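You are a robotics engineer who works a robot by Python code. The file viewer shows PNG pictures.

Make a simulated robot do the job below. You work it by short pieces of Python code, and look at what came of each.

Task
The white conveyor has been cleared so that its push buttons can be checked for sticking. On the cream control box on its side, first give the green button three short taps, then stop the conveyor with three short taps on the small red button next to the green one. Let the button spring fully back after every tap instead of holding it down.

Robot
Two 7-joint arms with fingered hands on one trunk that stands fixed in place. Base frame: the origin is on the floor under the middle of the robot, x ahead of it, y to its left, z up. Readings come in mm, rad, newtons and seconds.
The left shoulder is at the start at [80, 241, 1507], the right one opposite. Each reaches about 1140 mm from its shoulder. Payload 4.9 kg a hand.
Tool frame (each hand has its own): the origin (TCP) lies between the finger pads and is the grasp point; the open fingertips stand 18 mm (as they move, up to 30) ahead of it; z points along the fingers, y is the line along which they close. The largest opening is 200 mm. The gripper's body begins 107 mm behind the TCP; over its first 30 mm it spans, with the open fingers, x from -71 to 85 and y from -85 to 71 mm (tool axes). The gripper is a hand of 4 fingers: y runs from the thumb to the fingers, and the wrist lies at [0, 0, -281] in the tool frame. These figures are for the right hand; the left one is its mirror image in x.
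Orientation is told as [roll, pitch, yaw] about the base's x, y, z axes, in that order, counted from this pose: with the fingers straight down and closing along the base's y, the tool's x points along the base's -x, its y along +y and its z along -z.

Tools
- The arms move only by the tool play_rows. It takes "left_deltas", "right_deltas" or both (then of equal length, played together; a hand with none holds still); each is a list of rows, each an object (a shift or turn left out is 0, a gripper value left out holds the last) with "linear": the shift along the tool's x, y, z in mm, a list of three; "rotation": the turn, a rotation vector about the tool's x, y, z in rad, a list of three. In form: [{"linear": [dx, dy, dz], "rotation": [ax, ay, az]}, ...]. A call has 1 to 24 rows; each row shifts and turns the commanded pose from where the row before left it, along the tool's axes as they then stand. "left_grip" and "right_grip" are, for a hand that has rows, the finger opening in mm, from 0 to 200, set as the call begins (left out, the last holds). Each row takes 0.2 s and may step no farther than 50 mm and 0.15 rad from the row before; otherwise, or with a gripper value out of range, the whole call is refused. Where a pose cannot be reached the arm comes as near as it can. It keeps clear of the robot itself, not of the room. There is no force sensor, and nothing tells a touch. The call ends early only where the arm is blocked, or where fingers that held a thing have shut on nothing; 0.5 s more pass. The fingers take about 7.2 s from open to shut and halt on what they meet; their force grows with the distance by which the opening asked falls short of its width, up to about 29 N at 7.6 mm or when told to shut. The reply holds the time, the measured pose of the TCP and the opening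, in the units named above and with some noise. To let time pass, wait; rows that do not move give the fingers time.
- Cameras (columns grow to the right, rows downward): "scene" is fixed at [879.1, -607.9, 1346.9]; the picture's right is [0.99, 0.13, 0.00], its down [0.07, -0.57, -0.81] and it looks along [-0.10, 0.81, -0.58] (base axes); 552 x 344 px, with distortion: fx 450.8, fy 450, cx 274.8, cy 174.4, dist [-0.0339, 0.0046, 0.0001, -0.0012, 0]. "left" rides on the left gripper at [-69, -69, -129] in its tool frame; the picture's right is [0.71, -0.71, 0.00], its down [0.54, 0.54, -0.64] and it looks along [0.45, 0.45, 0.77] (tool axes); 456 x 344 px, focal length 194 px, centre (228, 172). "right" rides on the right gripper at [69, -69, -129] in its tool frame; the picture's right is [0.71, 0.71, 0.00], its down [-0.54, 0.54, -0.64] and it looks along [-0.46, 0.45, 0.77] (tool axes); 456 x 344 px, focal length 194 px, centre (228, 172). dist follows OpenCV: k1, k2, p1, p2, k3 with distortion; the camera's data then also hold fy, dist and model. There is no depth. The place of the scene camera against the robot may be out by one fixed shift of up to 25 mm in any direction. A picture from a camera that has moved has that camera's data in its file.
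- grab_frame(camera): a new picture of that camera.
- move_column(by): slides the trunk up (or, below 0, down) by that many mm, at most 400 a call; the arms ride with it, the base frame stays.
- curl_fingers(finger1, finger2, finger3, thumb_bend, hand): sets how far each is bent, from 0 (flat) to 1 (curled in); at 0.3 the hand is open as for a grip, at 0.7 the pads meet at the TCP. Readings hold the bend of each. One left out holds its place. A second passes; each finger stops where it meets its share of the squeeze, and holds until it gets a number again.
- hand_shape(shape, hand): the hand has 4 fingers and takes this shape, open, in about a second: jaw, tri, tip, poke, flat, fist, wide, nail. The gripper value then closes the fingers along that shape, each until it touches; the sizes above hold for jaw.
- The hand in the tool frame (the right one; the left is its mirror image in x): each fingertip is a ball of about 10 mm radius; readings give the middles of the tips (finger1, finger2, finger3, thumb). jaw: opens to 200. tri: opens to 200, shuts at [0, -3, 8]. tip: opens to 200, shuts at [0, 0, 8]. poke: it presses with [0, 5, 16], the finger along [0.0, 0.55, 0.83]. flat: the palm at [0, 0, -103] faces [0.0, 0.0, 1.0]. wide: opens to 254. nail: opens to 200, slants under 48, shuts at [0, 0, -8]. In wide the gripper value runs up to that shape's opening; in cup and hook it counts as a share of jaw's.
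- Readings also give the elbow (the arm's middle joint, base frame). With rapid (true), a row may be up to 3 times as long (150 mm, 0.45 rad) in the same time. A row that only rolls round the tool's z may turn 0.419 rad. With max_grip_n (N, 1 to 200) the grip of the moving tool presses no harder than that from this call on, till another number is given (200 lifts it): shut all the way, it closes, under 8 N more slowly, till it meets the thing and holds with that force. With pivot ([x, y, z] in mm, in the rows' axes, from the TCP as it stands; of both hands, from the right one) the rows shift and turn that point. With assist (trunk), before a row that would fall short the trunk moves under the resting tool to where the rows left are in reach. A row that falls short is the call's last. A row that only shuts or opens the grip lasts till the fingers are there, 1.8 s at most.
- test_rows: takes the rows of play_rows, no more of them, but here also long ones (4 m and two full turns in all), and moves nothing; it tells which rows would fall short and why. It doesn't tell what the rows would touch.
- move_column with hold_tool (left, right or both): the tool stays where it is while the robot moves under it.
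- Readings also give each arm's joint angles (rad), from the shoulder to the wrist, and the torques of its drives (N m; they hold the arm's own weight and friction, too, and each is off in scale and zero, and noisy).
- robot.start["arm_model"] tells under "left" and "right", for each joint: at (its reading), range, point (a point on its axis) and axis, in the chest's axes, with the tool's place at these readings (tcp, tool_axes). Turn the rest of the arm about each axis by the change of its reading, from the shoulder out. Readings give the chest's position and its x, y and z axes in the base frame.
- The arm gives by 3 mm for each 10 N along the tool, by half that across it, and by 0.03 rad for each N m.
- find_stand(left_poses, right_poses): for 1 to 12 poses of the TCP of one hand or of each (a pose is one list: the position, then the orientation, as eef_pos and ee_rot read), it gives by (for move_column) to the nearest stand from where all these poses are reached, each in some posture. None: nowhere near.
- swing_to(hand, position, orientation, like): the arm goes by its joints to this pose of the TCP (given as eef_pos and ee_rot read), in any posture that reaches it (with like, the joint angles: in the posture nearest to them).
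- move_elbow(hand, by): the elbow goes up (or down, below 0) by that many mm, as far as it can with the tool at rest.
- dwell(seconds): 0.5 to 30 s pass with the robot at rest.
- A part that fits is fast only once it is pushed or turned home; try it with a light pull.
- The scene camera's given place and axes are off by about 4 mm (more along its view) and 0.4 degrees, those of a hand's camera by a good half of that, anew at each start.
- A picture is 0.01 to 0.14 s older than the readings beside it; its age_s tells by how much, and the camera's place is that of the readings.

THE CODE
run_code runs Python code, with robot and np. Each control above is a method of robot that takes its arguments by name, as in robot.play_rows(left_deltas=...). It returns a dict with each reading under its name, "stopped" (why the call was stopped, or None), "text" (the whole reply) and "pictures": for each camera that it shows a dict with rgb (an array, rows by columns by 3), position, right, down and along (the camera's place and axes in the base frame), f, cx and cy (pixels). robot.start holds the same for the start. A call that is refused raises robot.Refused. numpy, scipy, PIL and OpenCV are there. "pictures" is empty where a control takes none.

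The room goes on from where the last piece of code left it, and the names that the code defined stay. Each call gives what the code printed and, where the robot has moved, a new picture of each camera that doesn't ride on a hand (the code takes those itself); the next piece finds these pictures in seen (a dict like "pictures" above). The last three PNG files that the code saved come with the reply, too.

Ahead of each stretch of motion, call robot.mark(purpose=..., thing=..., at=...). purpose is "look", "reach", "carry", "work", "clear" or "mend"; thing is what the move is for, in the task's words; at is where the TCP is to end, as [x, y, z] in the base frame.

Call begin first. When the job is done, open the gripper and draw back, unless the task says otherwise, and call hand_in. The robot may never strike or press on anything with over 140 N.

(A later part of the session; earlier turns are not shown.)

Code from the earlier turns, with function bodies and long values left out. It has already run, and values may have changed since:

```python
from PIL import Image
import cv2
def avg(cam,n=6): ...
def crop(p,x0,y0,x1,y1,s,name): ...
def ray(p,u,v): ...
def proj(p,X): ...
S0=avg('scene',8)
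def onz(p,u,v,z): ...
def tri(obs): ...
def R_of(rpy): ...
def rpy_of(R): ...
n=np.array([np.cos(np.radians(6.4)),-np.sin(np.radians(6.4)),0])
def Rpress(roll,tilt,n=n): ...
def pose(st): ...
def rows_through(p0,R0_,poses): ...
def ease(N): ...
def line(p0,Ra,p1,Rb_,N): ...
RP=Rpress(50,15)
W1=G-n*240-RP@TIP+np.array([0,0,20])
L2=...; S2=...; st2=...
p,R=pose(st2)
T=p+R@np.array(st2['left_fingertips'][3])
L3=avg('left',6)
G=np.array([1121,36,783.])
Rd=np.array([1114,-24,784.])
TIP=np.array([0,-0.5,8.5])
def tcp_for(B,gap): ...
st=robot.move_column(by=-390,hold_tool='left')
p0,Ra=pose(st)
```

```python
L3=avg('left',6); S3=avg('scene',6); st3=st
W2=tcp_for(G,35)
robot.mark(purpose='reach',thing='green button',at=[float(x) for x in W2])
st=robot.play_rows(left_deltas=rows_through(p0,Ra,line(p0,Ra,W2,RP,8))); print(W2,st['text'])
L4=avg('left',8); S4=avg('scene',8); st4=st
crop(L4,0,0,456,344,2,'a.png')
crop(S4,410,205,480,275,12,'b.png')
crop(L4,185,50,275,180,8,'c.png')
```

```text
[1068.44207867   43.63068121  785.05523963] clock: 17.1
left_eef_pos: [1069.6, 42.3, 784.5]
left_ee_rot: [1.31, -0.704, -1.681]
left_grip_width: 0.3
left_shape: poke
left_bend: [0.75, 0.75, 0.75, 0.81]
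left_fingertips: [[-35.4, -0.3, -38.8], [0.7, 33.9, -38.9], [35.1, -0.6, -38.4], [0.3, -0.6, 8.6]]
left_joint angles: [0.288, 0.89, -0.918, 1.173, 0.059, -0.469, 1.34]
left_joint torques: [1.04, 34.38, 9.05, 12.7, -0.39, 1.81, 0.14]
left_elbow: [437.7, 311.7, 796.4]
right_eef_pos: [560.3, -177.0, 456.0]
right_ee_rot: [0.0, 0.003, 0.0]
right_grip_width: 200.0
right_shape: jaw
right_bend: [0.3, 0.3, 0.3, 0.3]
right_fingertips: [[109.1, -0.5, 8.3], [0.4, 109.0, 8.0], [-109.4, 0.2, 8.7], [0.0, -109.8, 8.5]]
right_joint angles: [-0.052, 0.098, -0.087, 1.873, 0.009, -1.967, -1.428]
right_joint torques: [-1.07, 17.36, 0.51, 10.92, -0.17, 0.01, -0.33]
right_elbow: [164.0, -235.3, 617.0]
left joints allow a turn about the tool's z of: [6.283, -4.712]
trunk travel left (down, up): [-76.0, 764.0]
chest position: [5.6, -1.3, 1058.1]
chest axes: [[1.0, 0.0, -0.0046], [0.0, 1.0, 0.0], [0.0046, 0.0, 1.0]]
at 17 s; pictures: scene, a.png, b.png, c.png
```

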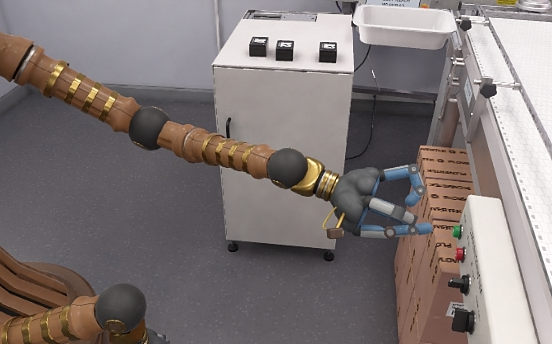

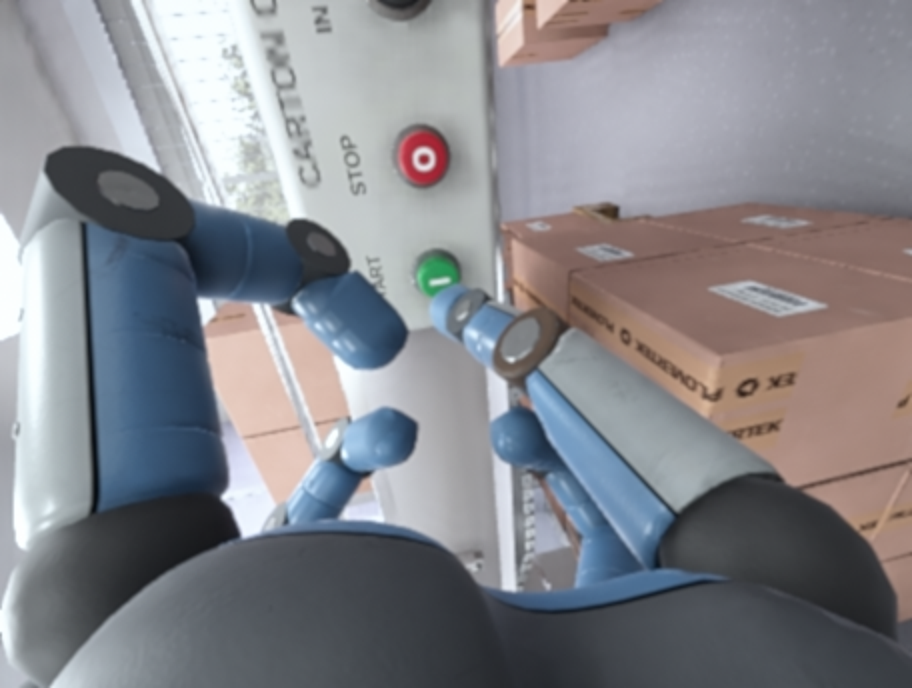

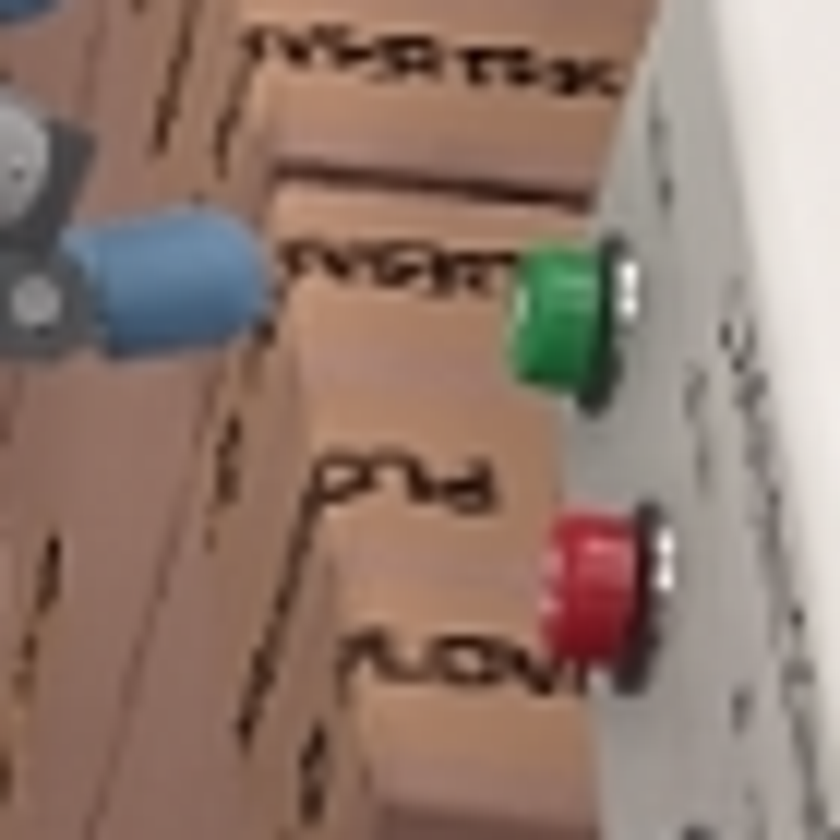

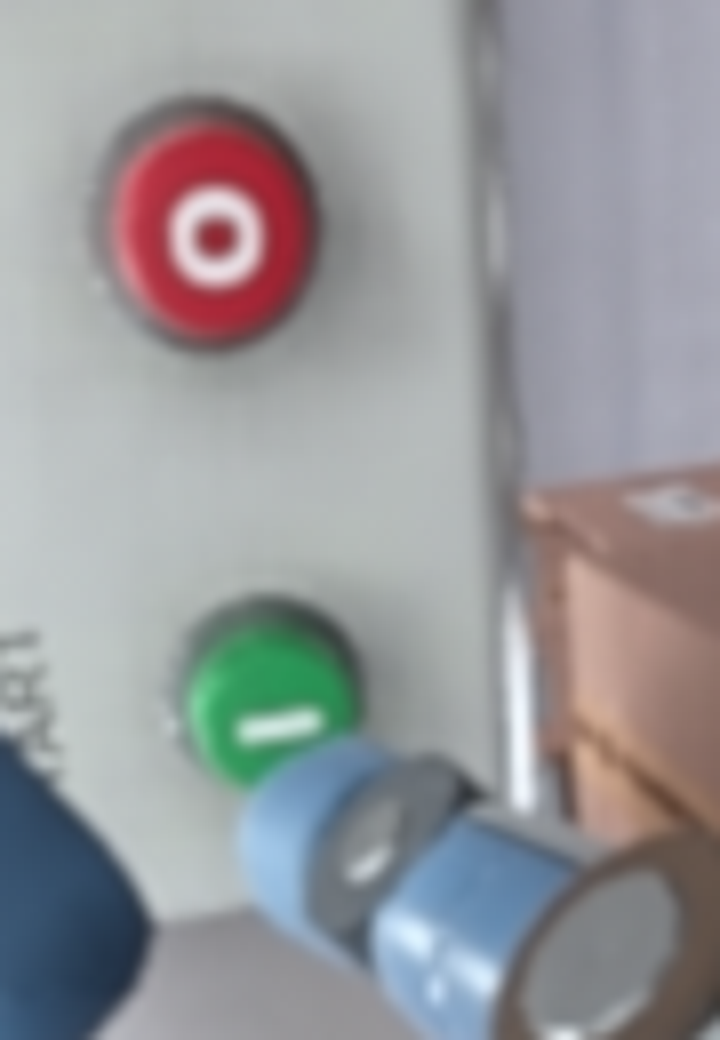

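```python
p,R=pose(st4); T=p+R@np.array(st4['left_fingertips'][3]); print(T,proj(S4,T),proj(L4,T))
Tm,e=tri([(S4,427.25,228.1),(L4,228.1,155.3)]); print('tip',Tm,e)
Gm,e=tri([(S4,452.7,231.2),(L4,220.1,140.6)]); print('G',Gm,e)
Rm,e=tri([(S4,455.7,254),(L4,212,79.6)]); print('R',Rm,e)
lft=np.cross([0,0,1],n); Bx=np.array([n,lft,[0,0,1]])
print('rel',Bx@(Gm-Tm),Bx@(Rm-Tm)); print('abs',T+Gm-Tm,T+Rm-Tm)
print('hand only',tri([(L2,180+379/8,15+790/8),(L4,220.1,140.6)]),tri([(L2,180+350/8,15+529/8),(L4,212,79.6)]))
# overlay of the modelled ball
im=Image.fromarray(L4['rgb']).crop((200,120,270,190)).resize((840,840),Image.BICUBIC); a=np.array(im)
c=(proj(L4,T)-[200,120])*12; r=193.7*10/np.linalg.norm(T-L4['position'])*12
cv2.circle(a,(int(c[0]),int(c[1])),int(r),(255,0,0),1); Image.fromarray(a).save('a.png')
for v in (227,228): print(S4['rgb'][v,429:436].tolist())
for v in (231,233,254): print(S4['rgb'][v,450:467].tolist())
```

```text
[1077.53103631   39.83087541  782.17361079] [426.01231498 229.80907084] [227.28858253 156.70961467]
tip [1080.04764892   41.14742455  782.56785534] [array([0.1, 1.2]), array([-1.5,  2. ])]
G [1125.51195567   38.43280476  783.01044556] [array([0., 1.]), array([-1. ,  1.3])]
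R [1119.07661417  -21.61165817  783.4681237 ] [array([-0.2,  1.1]), array([-1.3,  1.7])]
rel [45.48356529  2.37015567  0.44259022] [ 45.78142152 -58.01744596   0.90026837]
abs [1122.99534307   37.11625562  782.61620101] [1116.56000157  -22.92820731  783.07387915]
hand only (array([1123.03266271,   36.4229973 ,  782.16302443]), [array([0.1, 0. ]), array([-0.2, -0.1])]) (array([1121.4329942 ,  -23.13464693,  781.72642758]), [array([0. , 0.1]), array([ 0. , -0.2])])
[[99, 128, 156], [102, 125, 151], [110, 118, 132], [132, 118, 117], [143, 116, 104], [76, 44, 28], [118, 84, 66]]
[[89, 118, 145], [92, 117, 143], [103, 114, 131], [120, 110, 112], [121, 95, 84], [137, 103, 84], [189, 150, 128]]
[[160, 123, 98], [152, 127, 101], [132, 134, 104], [121, 157, 120], [54, 117, 72], [51, 125, 75], [41, 114, 64], [41, 109, 62], [53, 112, 70], [55, 98, 66], [21, 43, 25], [108, 114, 105], [160, 160, 154], [130, 127, 122], [147, 143, 137], [156, 152, 146], [157, 152, 146]]
[[159, 123, 99], [148, 127, 101], [123, 136, 103], [73, 123, 80], [48, 119, 70], [33, 108, 58], [32, 103, 55], [36, 102, 56], [45, 101, 62], [36, 75, 47], [28, 47, 31], [103, 108, 99], [130, 130, 123], [137, 135, 128], [150, 147, 140], [157, 152, 146], [159, 154, 148]]
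[[162, 123, 102], [161, 122, 102], [157, 119, 101], [155, 116, 101], [163, 118, 107], [171, 110, 107], [146, 62, 67], [142, 40, 48], [148, 41, 49], [139, 36, 44], [135, 36, 43], [131, 41, 47], [115, 47, 51], [55, 17, 18], [88, 70, 69], [139, 129, 126], [147, 139, 134]]
at 17 s; pictures: a.png
```

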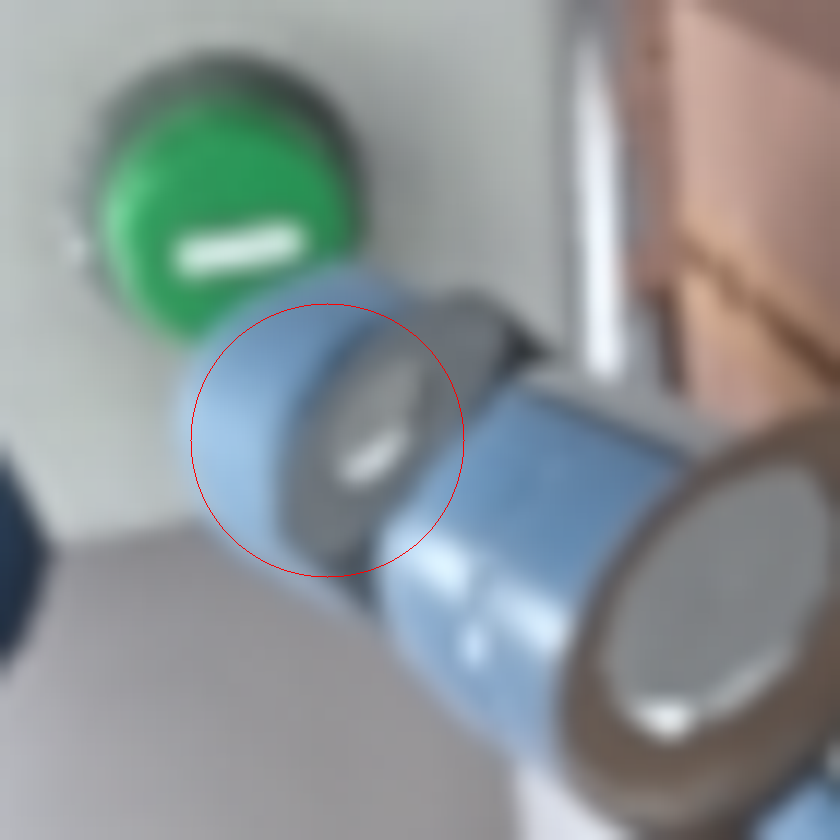

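```python
def beltdiff(A,B):
    out=[]
    for (x0,y0,x1,y1) in [(515,135,535,175),(520,30,550,90),(260,120,300,180)]:
        a=A['rgb'][y0:y1,x0:x1].astype(np.float32).mean(2); b=B['rgb'][y0:y1,x0:x1].astype(np.float32).mean(2)
        a=a-cv2.GaussianBlur(a,(0,0),3); b=b-cv2.GaussianBlur(b,(0,0),3)
        out.append((round(float(np.std(a-b)),2),round(float(np.corrcoef(a.ravel(),b.ravel())[0,1]),2)))
    return out
print(beltdiff(S0,S2),beltdiff(S2,S3),beltdiff(S3,S4),sep='\n')
def strip(ps,box,s,name):
    ims=[np.array(Image.fromarray(p['rgb']).crop(box).resize(((box[2]-box[0])*s,(box[3]-box[1])*s),Image.BICUBIC)) for p in ps]
    Image.fromarray(np.hstack(ims)).save(name)
strip([S0,S2,S4],(482,70,552,230),5,'a.png')
```

```text
[(0.57, 1.0), (0.44, 1.0), (14.8, -0.03)]
[(0.6, 1.0), (0.52, 1.0), (7.49, 0.87)]
[(0.44, 1.0), (0.42, 1.0), (17.77, -0.02)]
at 17 s; pictures: a.png
```

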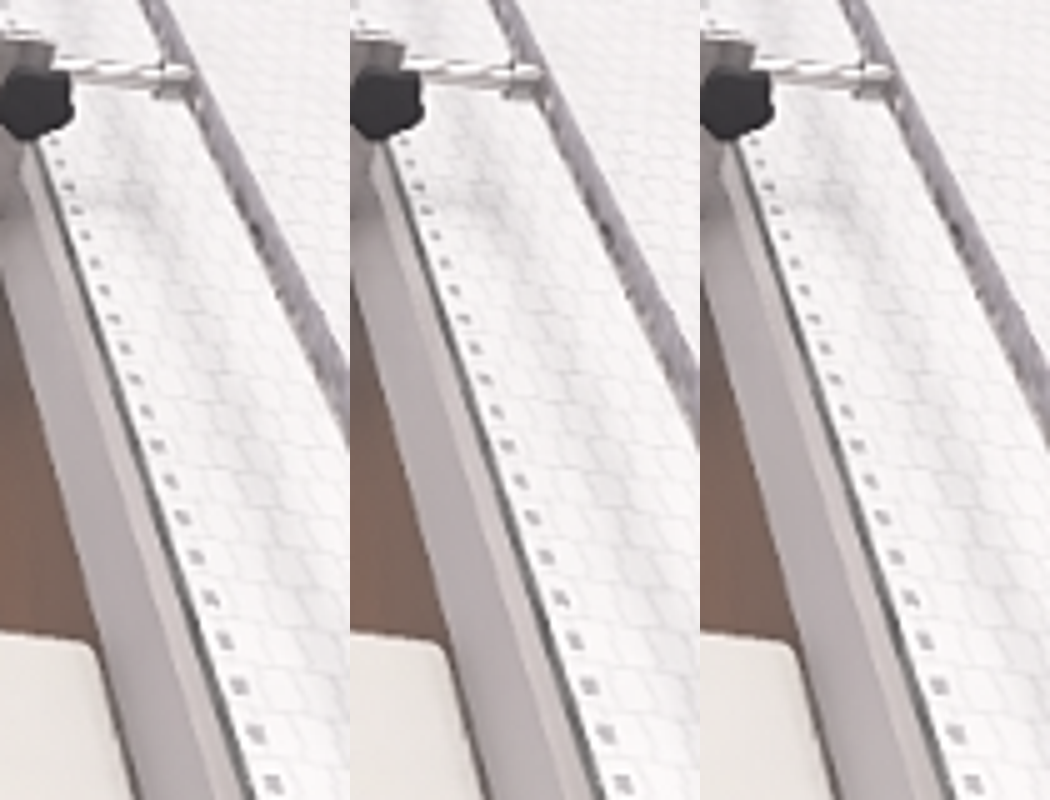

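```python
G=np.array([1123.3,36.8,782.4]); Rd=np.array([1116.9,-23.0,782.6])
def tip_of(st):
    p,R=pose(st); return p+R@np.array(st['left_fingertips'][3])
def tip_rows(T0,R,pts):
    rows=[];c=T0
    for q in pts:
        rows.append(dict(linear=[float(x) for x in R.T@(q-c)])); c=q
    return rows
def at_gap(B,g): return B-n*(10+g)
p,Rc=pose(st); Tc=tip_of(st); OFF=Tc-p
robot.mark(purpose='work',thing='green button',at=[float(x) for x in at_gap(G,10)-OFF])
pts=[at_gap(G,g) for g in (25,10,-3,-11,-11,10)]
st=robot.play_rows(left_deltas=tip_rows(Tc,Rc,pts)); Tc=pts[-1]
print(st['stopped'],st['text'][:520]); print(Bx@(G-tip_of(st)))
S5=avg('scene',1); L5=avg('left',1); S5b=avg('scene',1)
print(beltdiff(S4,S5),beltdiff(S5,S5b))
strip([S4,S5],(420,210,480,270),10,'a.png'); crop(L5,0,0,456,344,2,'b.png')
```

```text
None clock: 19.5
left_eef_pos: [1094.6, 42.3, 785.3]
left_ee_rot: [1.312, -0.704, -1.682]
left_grip_width: 0.3
left_shape: poke
left_bend: [0.75, 0.75, 0.75, 0.79]
left_fingertips: [[-35.4, -0.3, -38.8], [0.7, 33.9, -38.9], [35.1, -0.6, -38.4], [-0.2, 0.2, 9.5]]
left_joint angles: [0.25, 0.953, -0.925, 1.047, 0.08, -0.408, 1.363]
left_joint torques: [1.13, 37.37, 8.68, 12.22, -0.38, 1.76, 0.04]
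left_elbow: [453.3, 304.3, 823.3]
right_eef_pos: [559.9, -177.3, 456.0]
right_ee_rot: [0.0, 0.003, 0.0]
right_grip_width: 200.0
[19.89860197 -0.67019455 -1.32361496]
[(0.68, 1.0), (0.7, 0.99), (13.92, 0.14)] [(0.91, 0.99), (0.9, 0.99), (0.89, 1.0)]
at 20 s; pictures: scene, a.png, b.png
```

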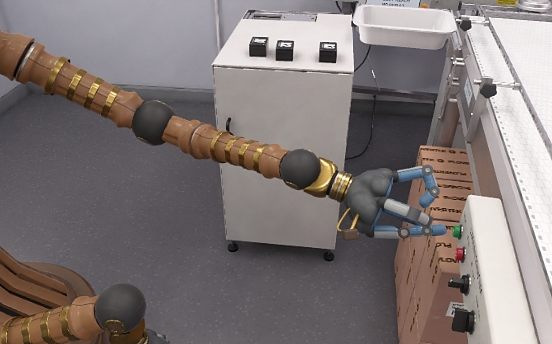

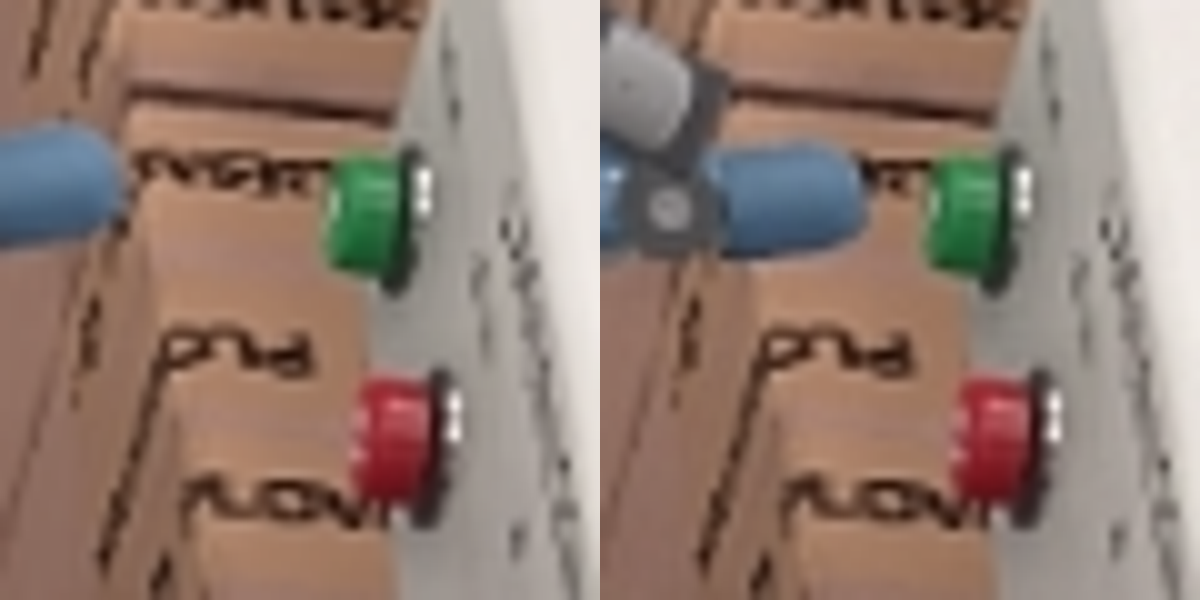

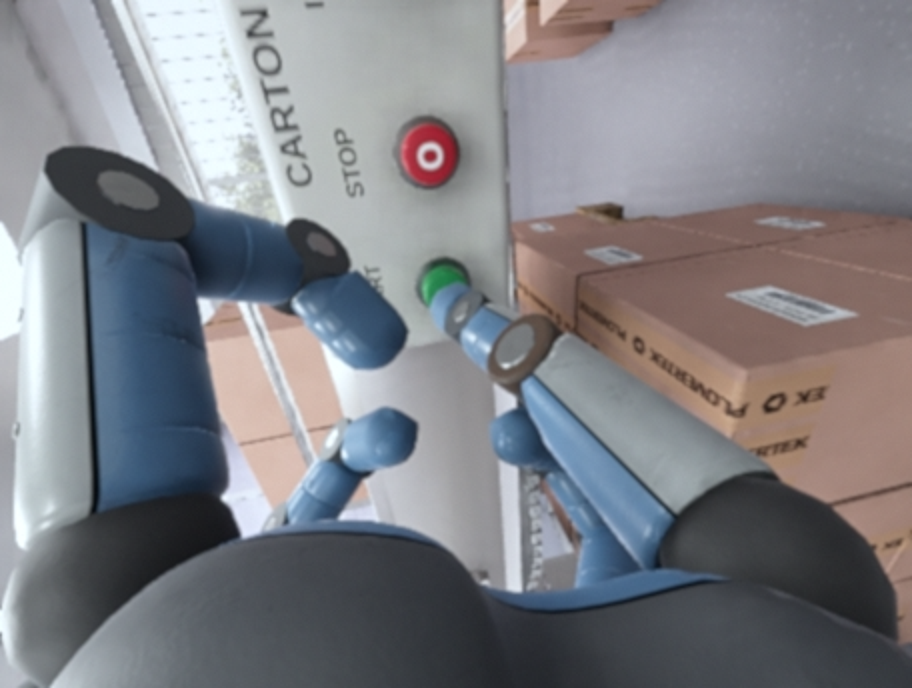

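```python
S5c=seen['scene']
print(beltdiff(S4,S5c))
A=np.mean([S5['rgb'],S5b['rgb'],S5c['rgb']],0); B=S4['rgb'].astype(float); A*=np.median(B)/np.median(A)
d=np.clip(np.abs(A-B)*8,0,255).astype(np.uint8); Image.fromarray(d).resize((1104,688)).save('a.png')
strip([L4,L5],(190,115,300,205),6,'b.png')
```

```text
[(0.69, 0.99), (0.71, 0.99), (13.93, 0.14)]
at 20 s; pictures: a.png, b.png
```

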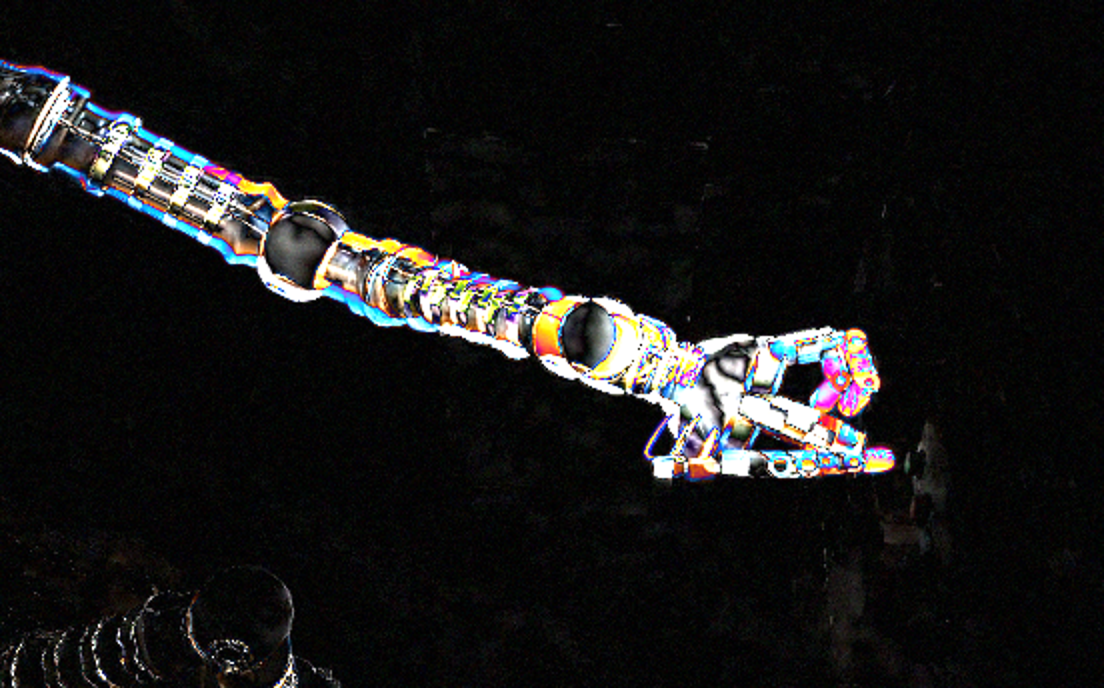

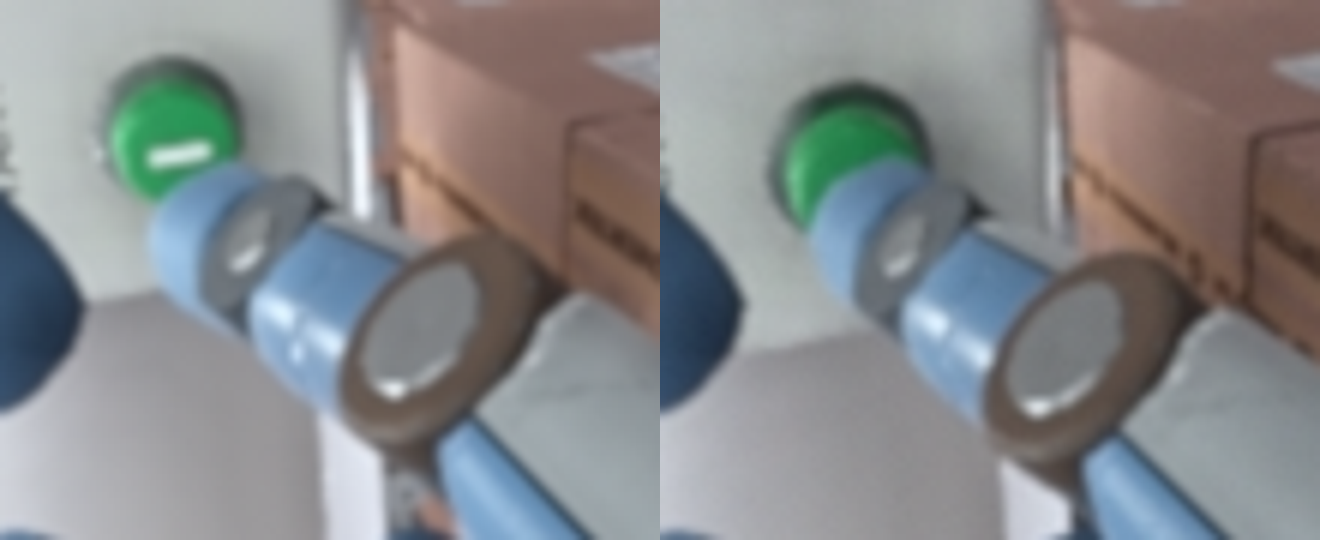

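```python
robot.mark(purpose='work',thing='green button',at=[float(x) for x in at_gap(G,10)-OFF])
pics=[S4]; log=[]
for k in range(2):
    pts=[at_gap(G,g) for g in (-5,-13,-13,10)]
    st=robot.play_rows(left_deltas=tip_rows(Tc,Rc,pts)); Tc=pts[-1]; log.append(st)
    pics.append(st['pictures']['scene'] if 'scene' in st['pictures'] else avg('scene',1))
    e=Bx@(G-tip_of(st))
    print(st['clock'],st['stopped'],st['left_eef_pos'],st['left_bend'],st['left_fingertips'][3],e.round(1),list(st['pictures']))
    if st['stopped'] or np.abs(e-[20,0,0]).max()>4: print(st['text']); break
strip(pics,(432,215,474,268),9,'a.png')
```

```text
20.9 None [1096.3, 42.4, 785.9] [0.75, 0.75, 0.75, 0.79] [-0.4, 0.3, 7.9] [19.7 -1.1 -2.4] []
22.2 None [1096.4, 42.0, 786.4] [0.75, 0.75, 0.75, 0.81] [-0.4, 0.3, 7.9] [19.6 -0.7 -2.9] []
at 22 s; pictures: scene, a.png
```

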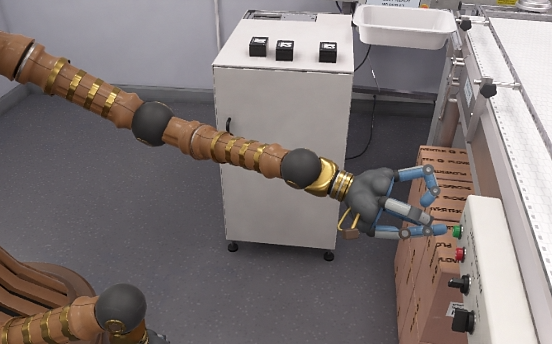

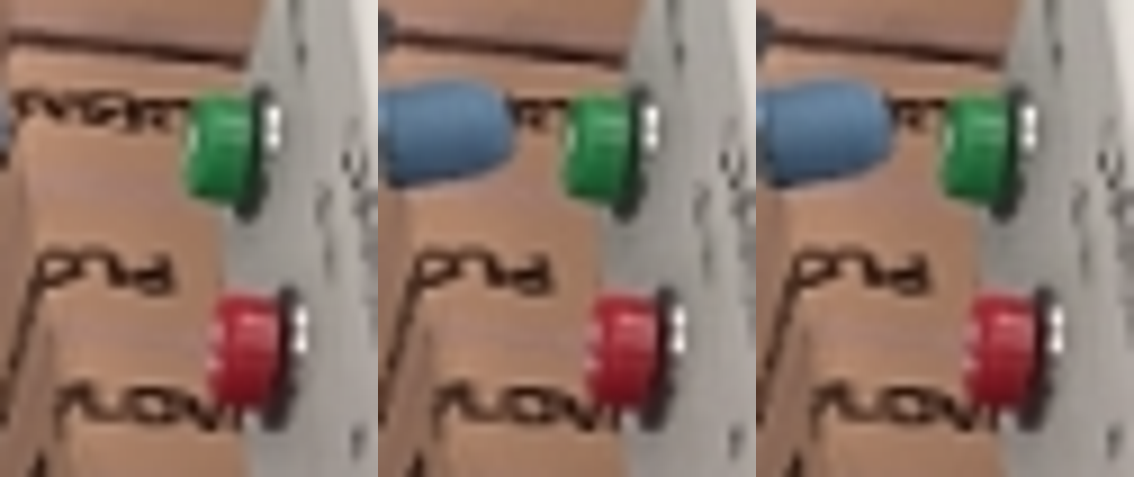

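```python
fr=[robot.grab_frame(camera='left') for i in range(6)]
print(fr[0]['taken'],fr[0]['text'][:300],fr[-1]['taken'])
L6=dict(fr[-1]['pictures']['left']); L6['rgb']=np.mean([f['pictures']['left']['rgb'] for f in fr],0).astype(np.uint8)
print([f['pictures']['left']['position'] for f in fr],L5['position'],L4['position'])
for s in [st4]+log:
    p,R=pose(s); print(p+R@np.array([-69,-69,-129]))
S6=avg('scene',6); print(beltdiff(S4,S6))
crop(L6,185,45,275,175,8,'a.png'); strip([S5,pics[-1],S6],(432,215,474,268),9,'b.png')
def white_c(p,u,v,r):
    a=p['rgb'].astype(float); yy,xx=np.mgrid[:a.shape[0],:a.shape[1]]; m=((xx+.5-u)**2+(yy+.5-v)**2<r*r)
    w=np.clip(a[...,1]-90,0,None)*m; return (w*(xx+.5)).sum()/w.sum(),(w*(yy+.5)).sum()/w.sum()
obs=[(L2,*white_c(L2,223.7,81.1,4.5)),(L4,*white_c(L4,212,79.6,9)),(L5,*white_c(L5,215,78,10)),(L6,*white_c(L6,216,78,10))]
print([o[1:] for o in obs]); print(tri(obs)); print(tri(obs[1:]+[(S4,455.7-1.2,254+1.2)]))
```

```text
taken 
[array([946.2, -16.2, 805.4]), array([946.2, -16.2, 805.4]), array([946.2, -16.2, 805.4]), array([946.2, -16.2, 805.4]), array([946.2, -16.2, 805.4]), array([946.2, -16.2, 805.4])] [945.8 -15.6 803.8] [919.6 -16.2 802.1]
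[919.87201913 -15.80269811 803.6991723 ]
[946.39622049 -15.27229278 805.02494529]
[946.66781238 -16.14071596 805.45069915]
[(0.42, 1.0), (0.42, 1.0), (14.18, 0.13)]
[(np.float64(223.67052767052766), np.float64(81.21557271557272)), (np.float64(211.9552590266876), np.float64(79.56781789638933)), (np.float64(215.07425274309497), np.float64(77.96613696556943)), (np.float64(216.84736924645182), np.float64(77.09233121618443))]
(array([1118.53612373,  -22.86507211,  782.92777306]), [array([-0.3,  0.2]), array([-0.9,  0.2]), array([ 0.7, -1.1]), array([1. , 0.4])])
(array([1117.09005796,  -22.63358524,  783.41203895]), [array([-1.2,  0.5]), array([ 0.4, -0.8]), array([0.7, 0.7]), array([-0.1,  0.3])])
at 22 s; pictures: a.png, b.png
```

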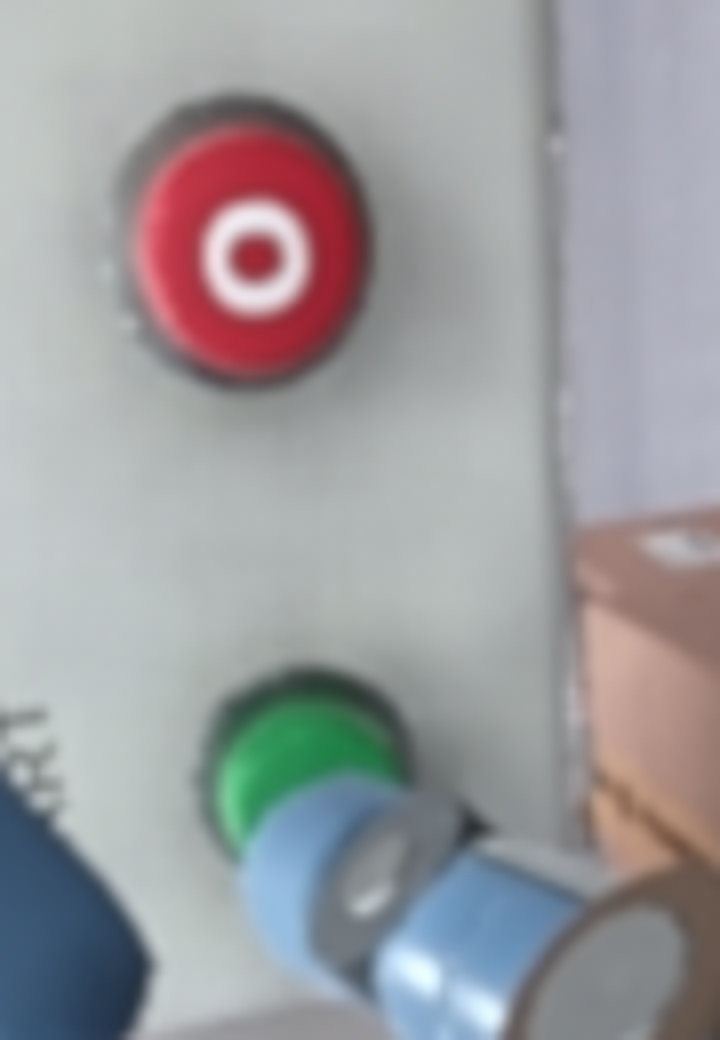

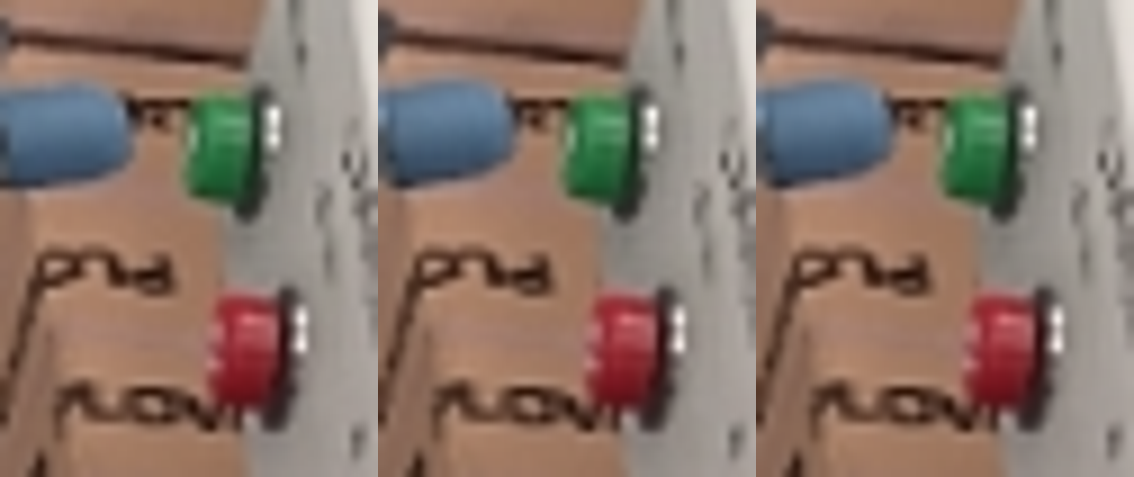

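```python
Rd=np.array([1117.3,-22.8,783.0])
p,Rc=pose(st); Tc=tip_of(st); OFF=Tc-p
robot.mark(purpose='reach',thing='small red button',at=[float(x) for x in at_gap(Rd,10)-OFF])
E=at_gap(Rd,10)
pts=[Tc+s*(E-Tc)-n*b for s,b in ((.17,2),(.5,3),(.83,2),(1,0))]
st=robot.play_rows(left_deltas=tip_rows(Tc,Rc,pts)); Tc=pts[-1]
print(st['clock'],st['stopped'],Bx@(Rd-tip_of(st)))
S7=avg('scene',3); L7=avg('left',3)
crop(S7,400,190,490,310,8,'a.png'); crop(L7,0,0,456,344,2,'b.png')
```

```text
23.5 None [22.10289086 -0.67702969  0.56397233]
at 23 s; pictures: scene, a.png, b.png
```

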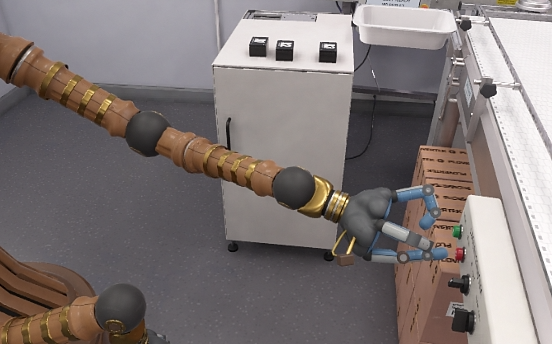

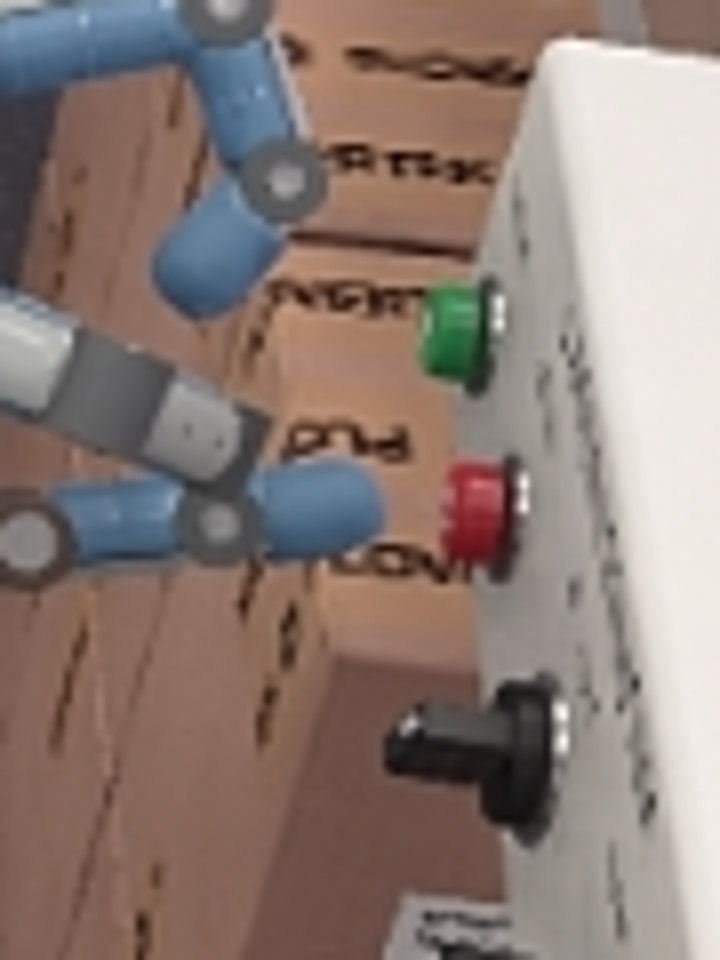

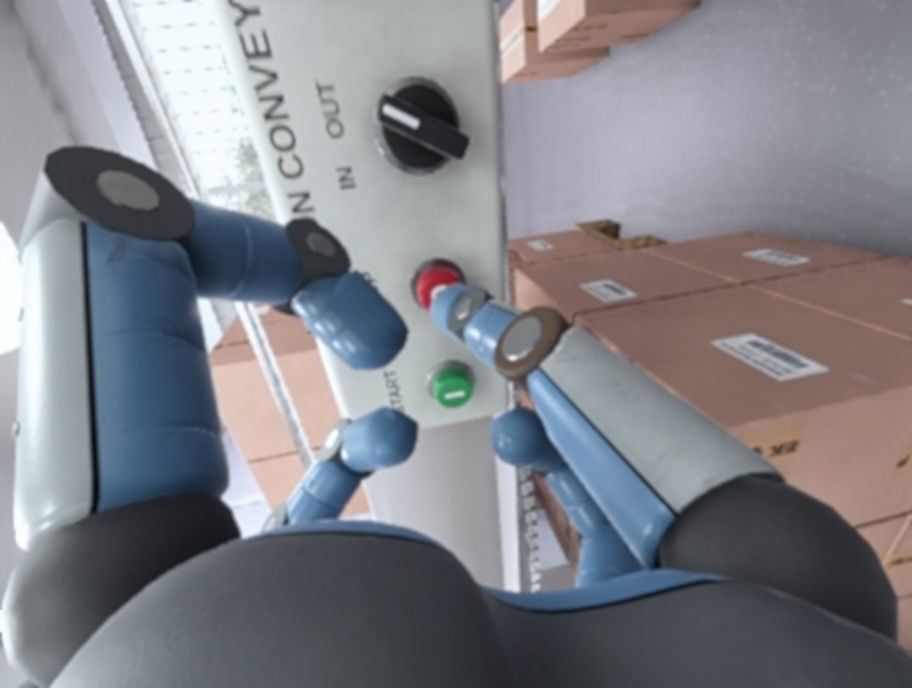

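```python
p,Rc=pose(st); Tc=tip_of(st); OFF=Tc-p
robot.mark(purpose='work',thing='small red button',at=[float(x) for x in at_gap(Rd,10)-OFF])
pics=[S7]
for k in range(3):
    pts=[at_gap(Rd,g) for g in (-5,-13,-13,10)]
    st=robot.play_rows(left_deltas=tip_rows(Tc,Rc,pts)); Tc=pts[-1]
    pics.append(avg('scene',1))
    e=Bx@(Rd-tip_of(st))
    print(k,st['clock'],st['stopped'],st['left_eef_pos'],st['left_bend'],st['left_fingertips'][3],e.round(1))
    if st['stopped'] or np.abs(e-[20,0,0]).max()>5: print(st['text']); break
strip(pics,(432,215,476,300),7,'a.png')
```

```text
0 24.8 None [1090.5, -18.7, 784.3] [0.75, 0.75, 0.75, 0.79] [-0.4, 0.3, 7.9] [19.4  0.3 -0.2]
1 26.2 None [1090.4, -17.8, 783.7] [0.75, 0.75, 0.75, 0.81] [-0.4, 0.3, 7.9] [19.6 -0.6  0.4]
2 27.5 None [1090.3, -17.9, 784.2] [0.75, 0.75, 0.75, 0.79] [0.7, -0.5, 9.2] [18.6 -0.5  1.4]
at 28 s; pictures: scene, a.png
```

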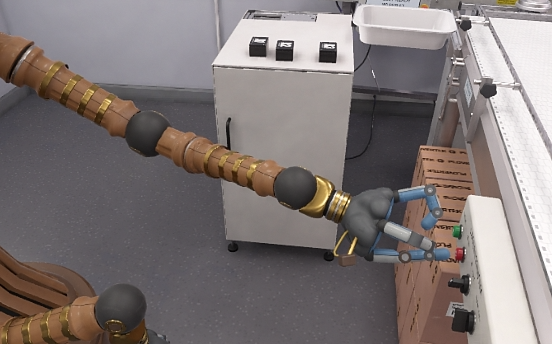

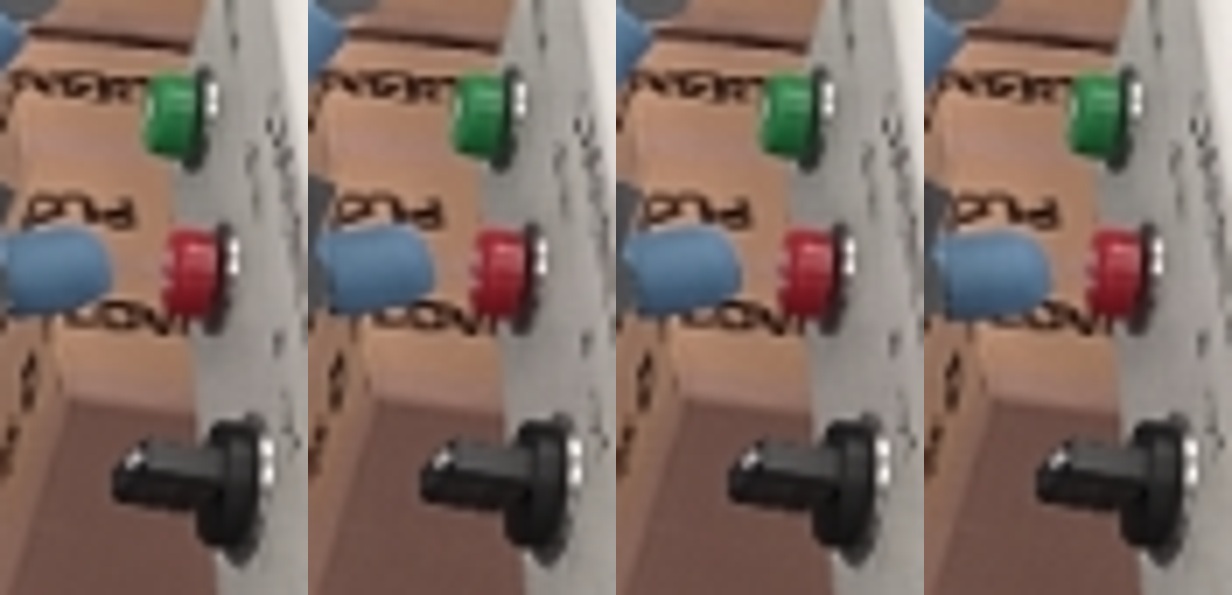

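```python
p,Rc=pose(st); E=p-n*200
robot.mark(purpose='clear',thing='cream control box',at=[float(x) for x in E])
st=robot.play_rows(left_deltas=rows_through(p,Rc,line(p,Rc,E,Rc,7))); print(st['stopped'],st['left_eef_pos'])
st=robot.hand_shape(shape='jaw',hand='left'); print(st['stopped'],st['left_grip_width'])
S8=avg('scene',6); L8=avg('left',3); print(beltdiff(S0,S8))
strip([S0,S8],(430,190,520,344),5,'a.png'); crop(L8,0,0,456,344,2,'b.png')
```

```text
None [892.1, 2.2, 784.1]
None 191.3
[(0.61, 1.0), (0.52, 1.0), (6.07, 0.08)]
at 31 s; pictures: scene, a.png, b.png
```

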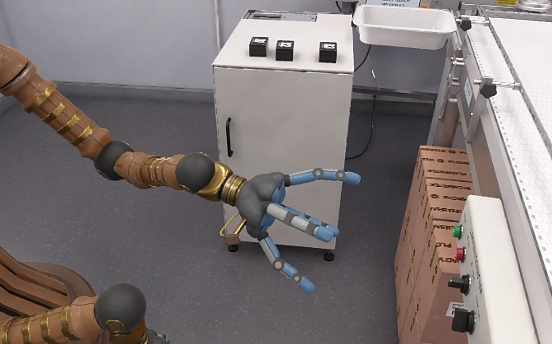

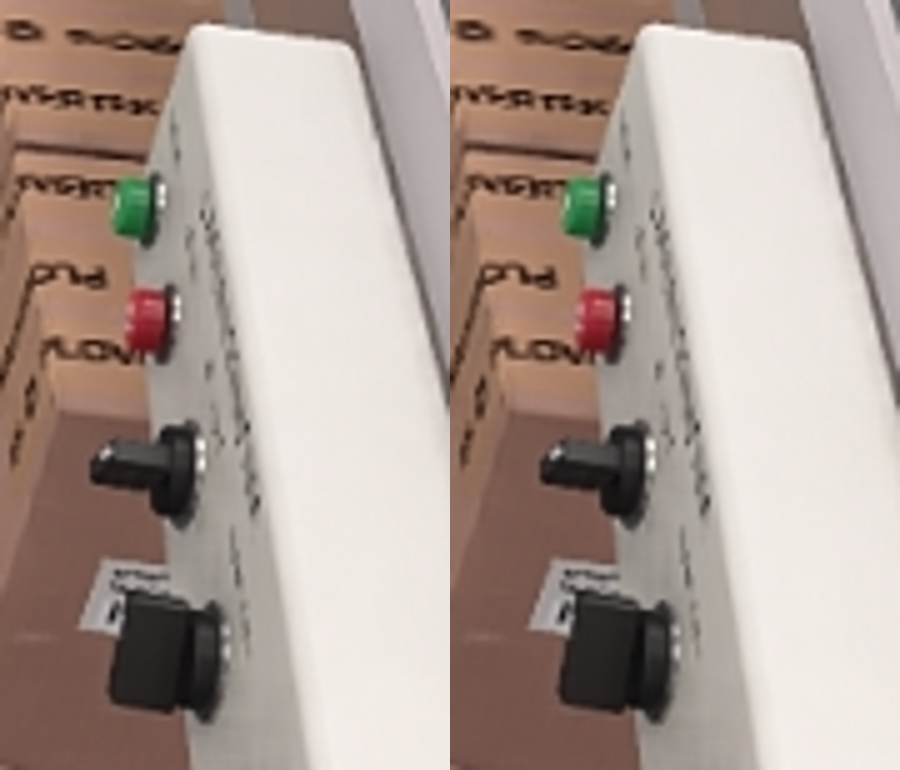

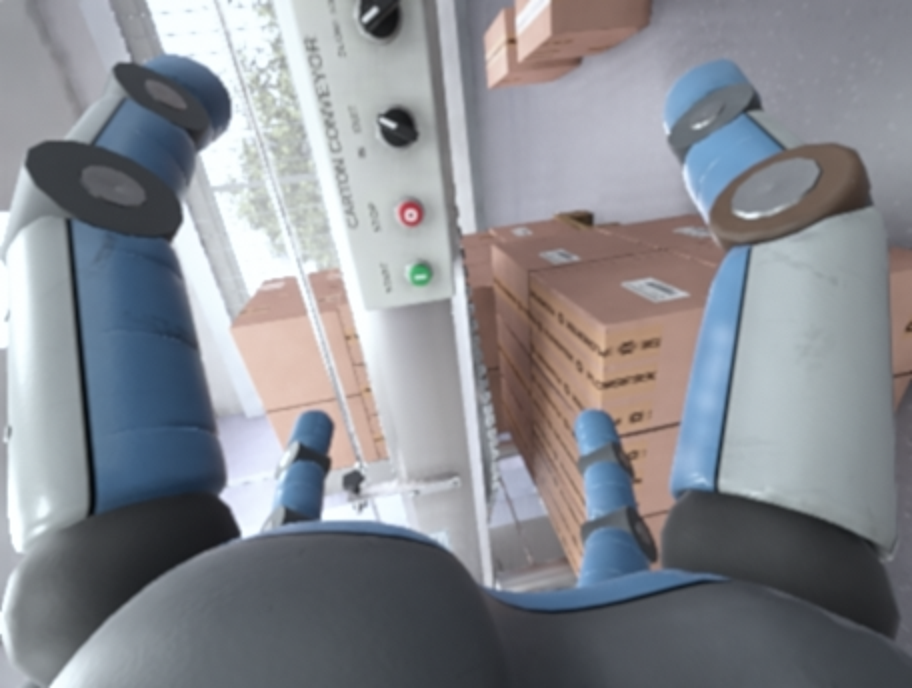

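Request:
hand_in()

```text
Handed in.
```

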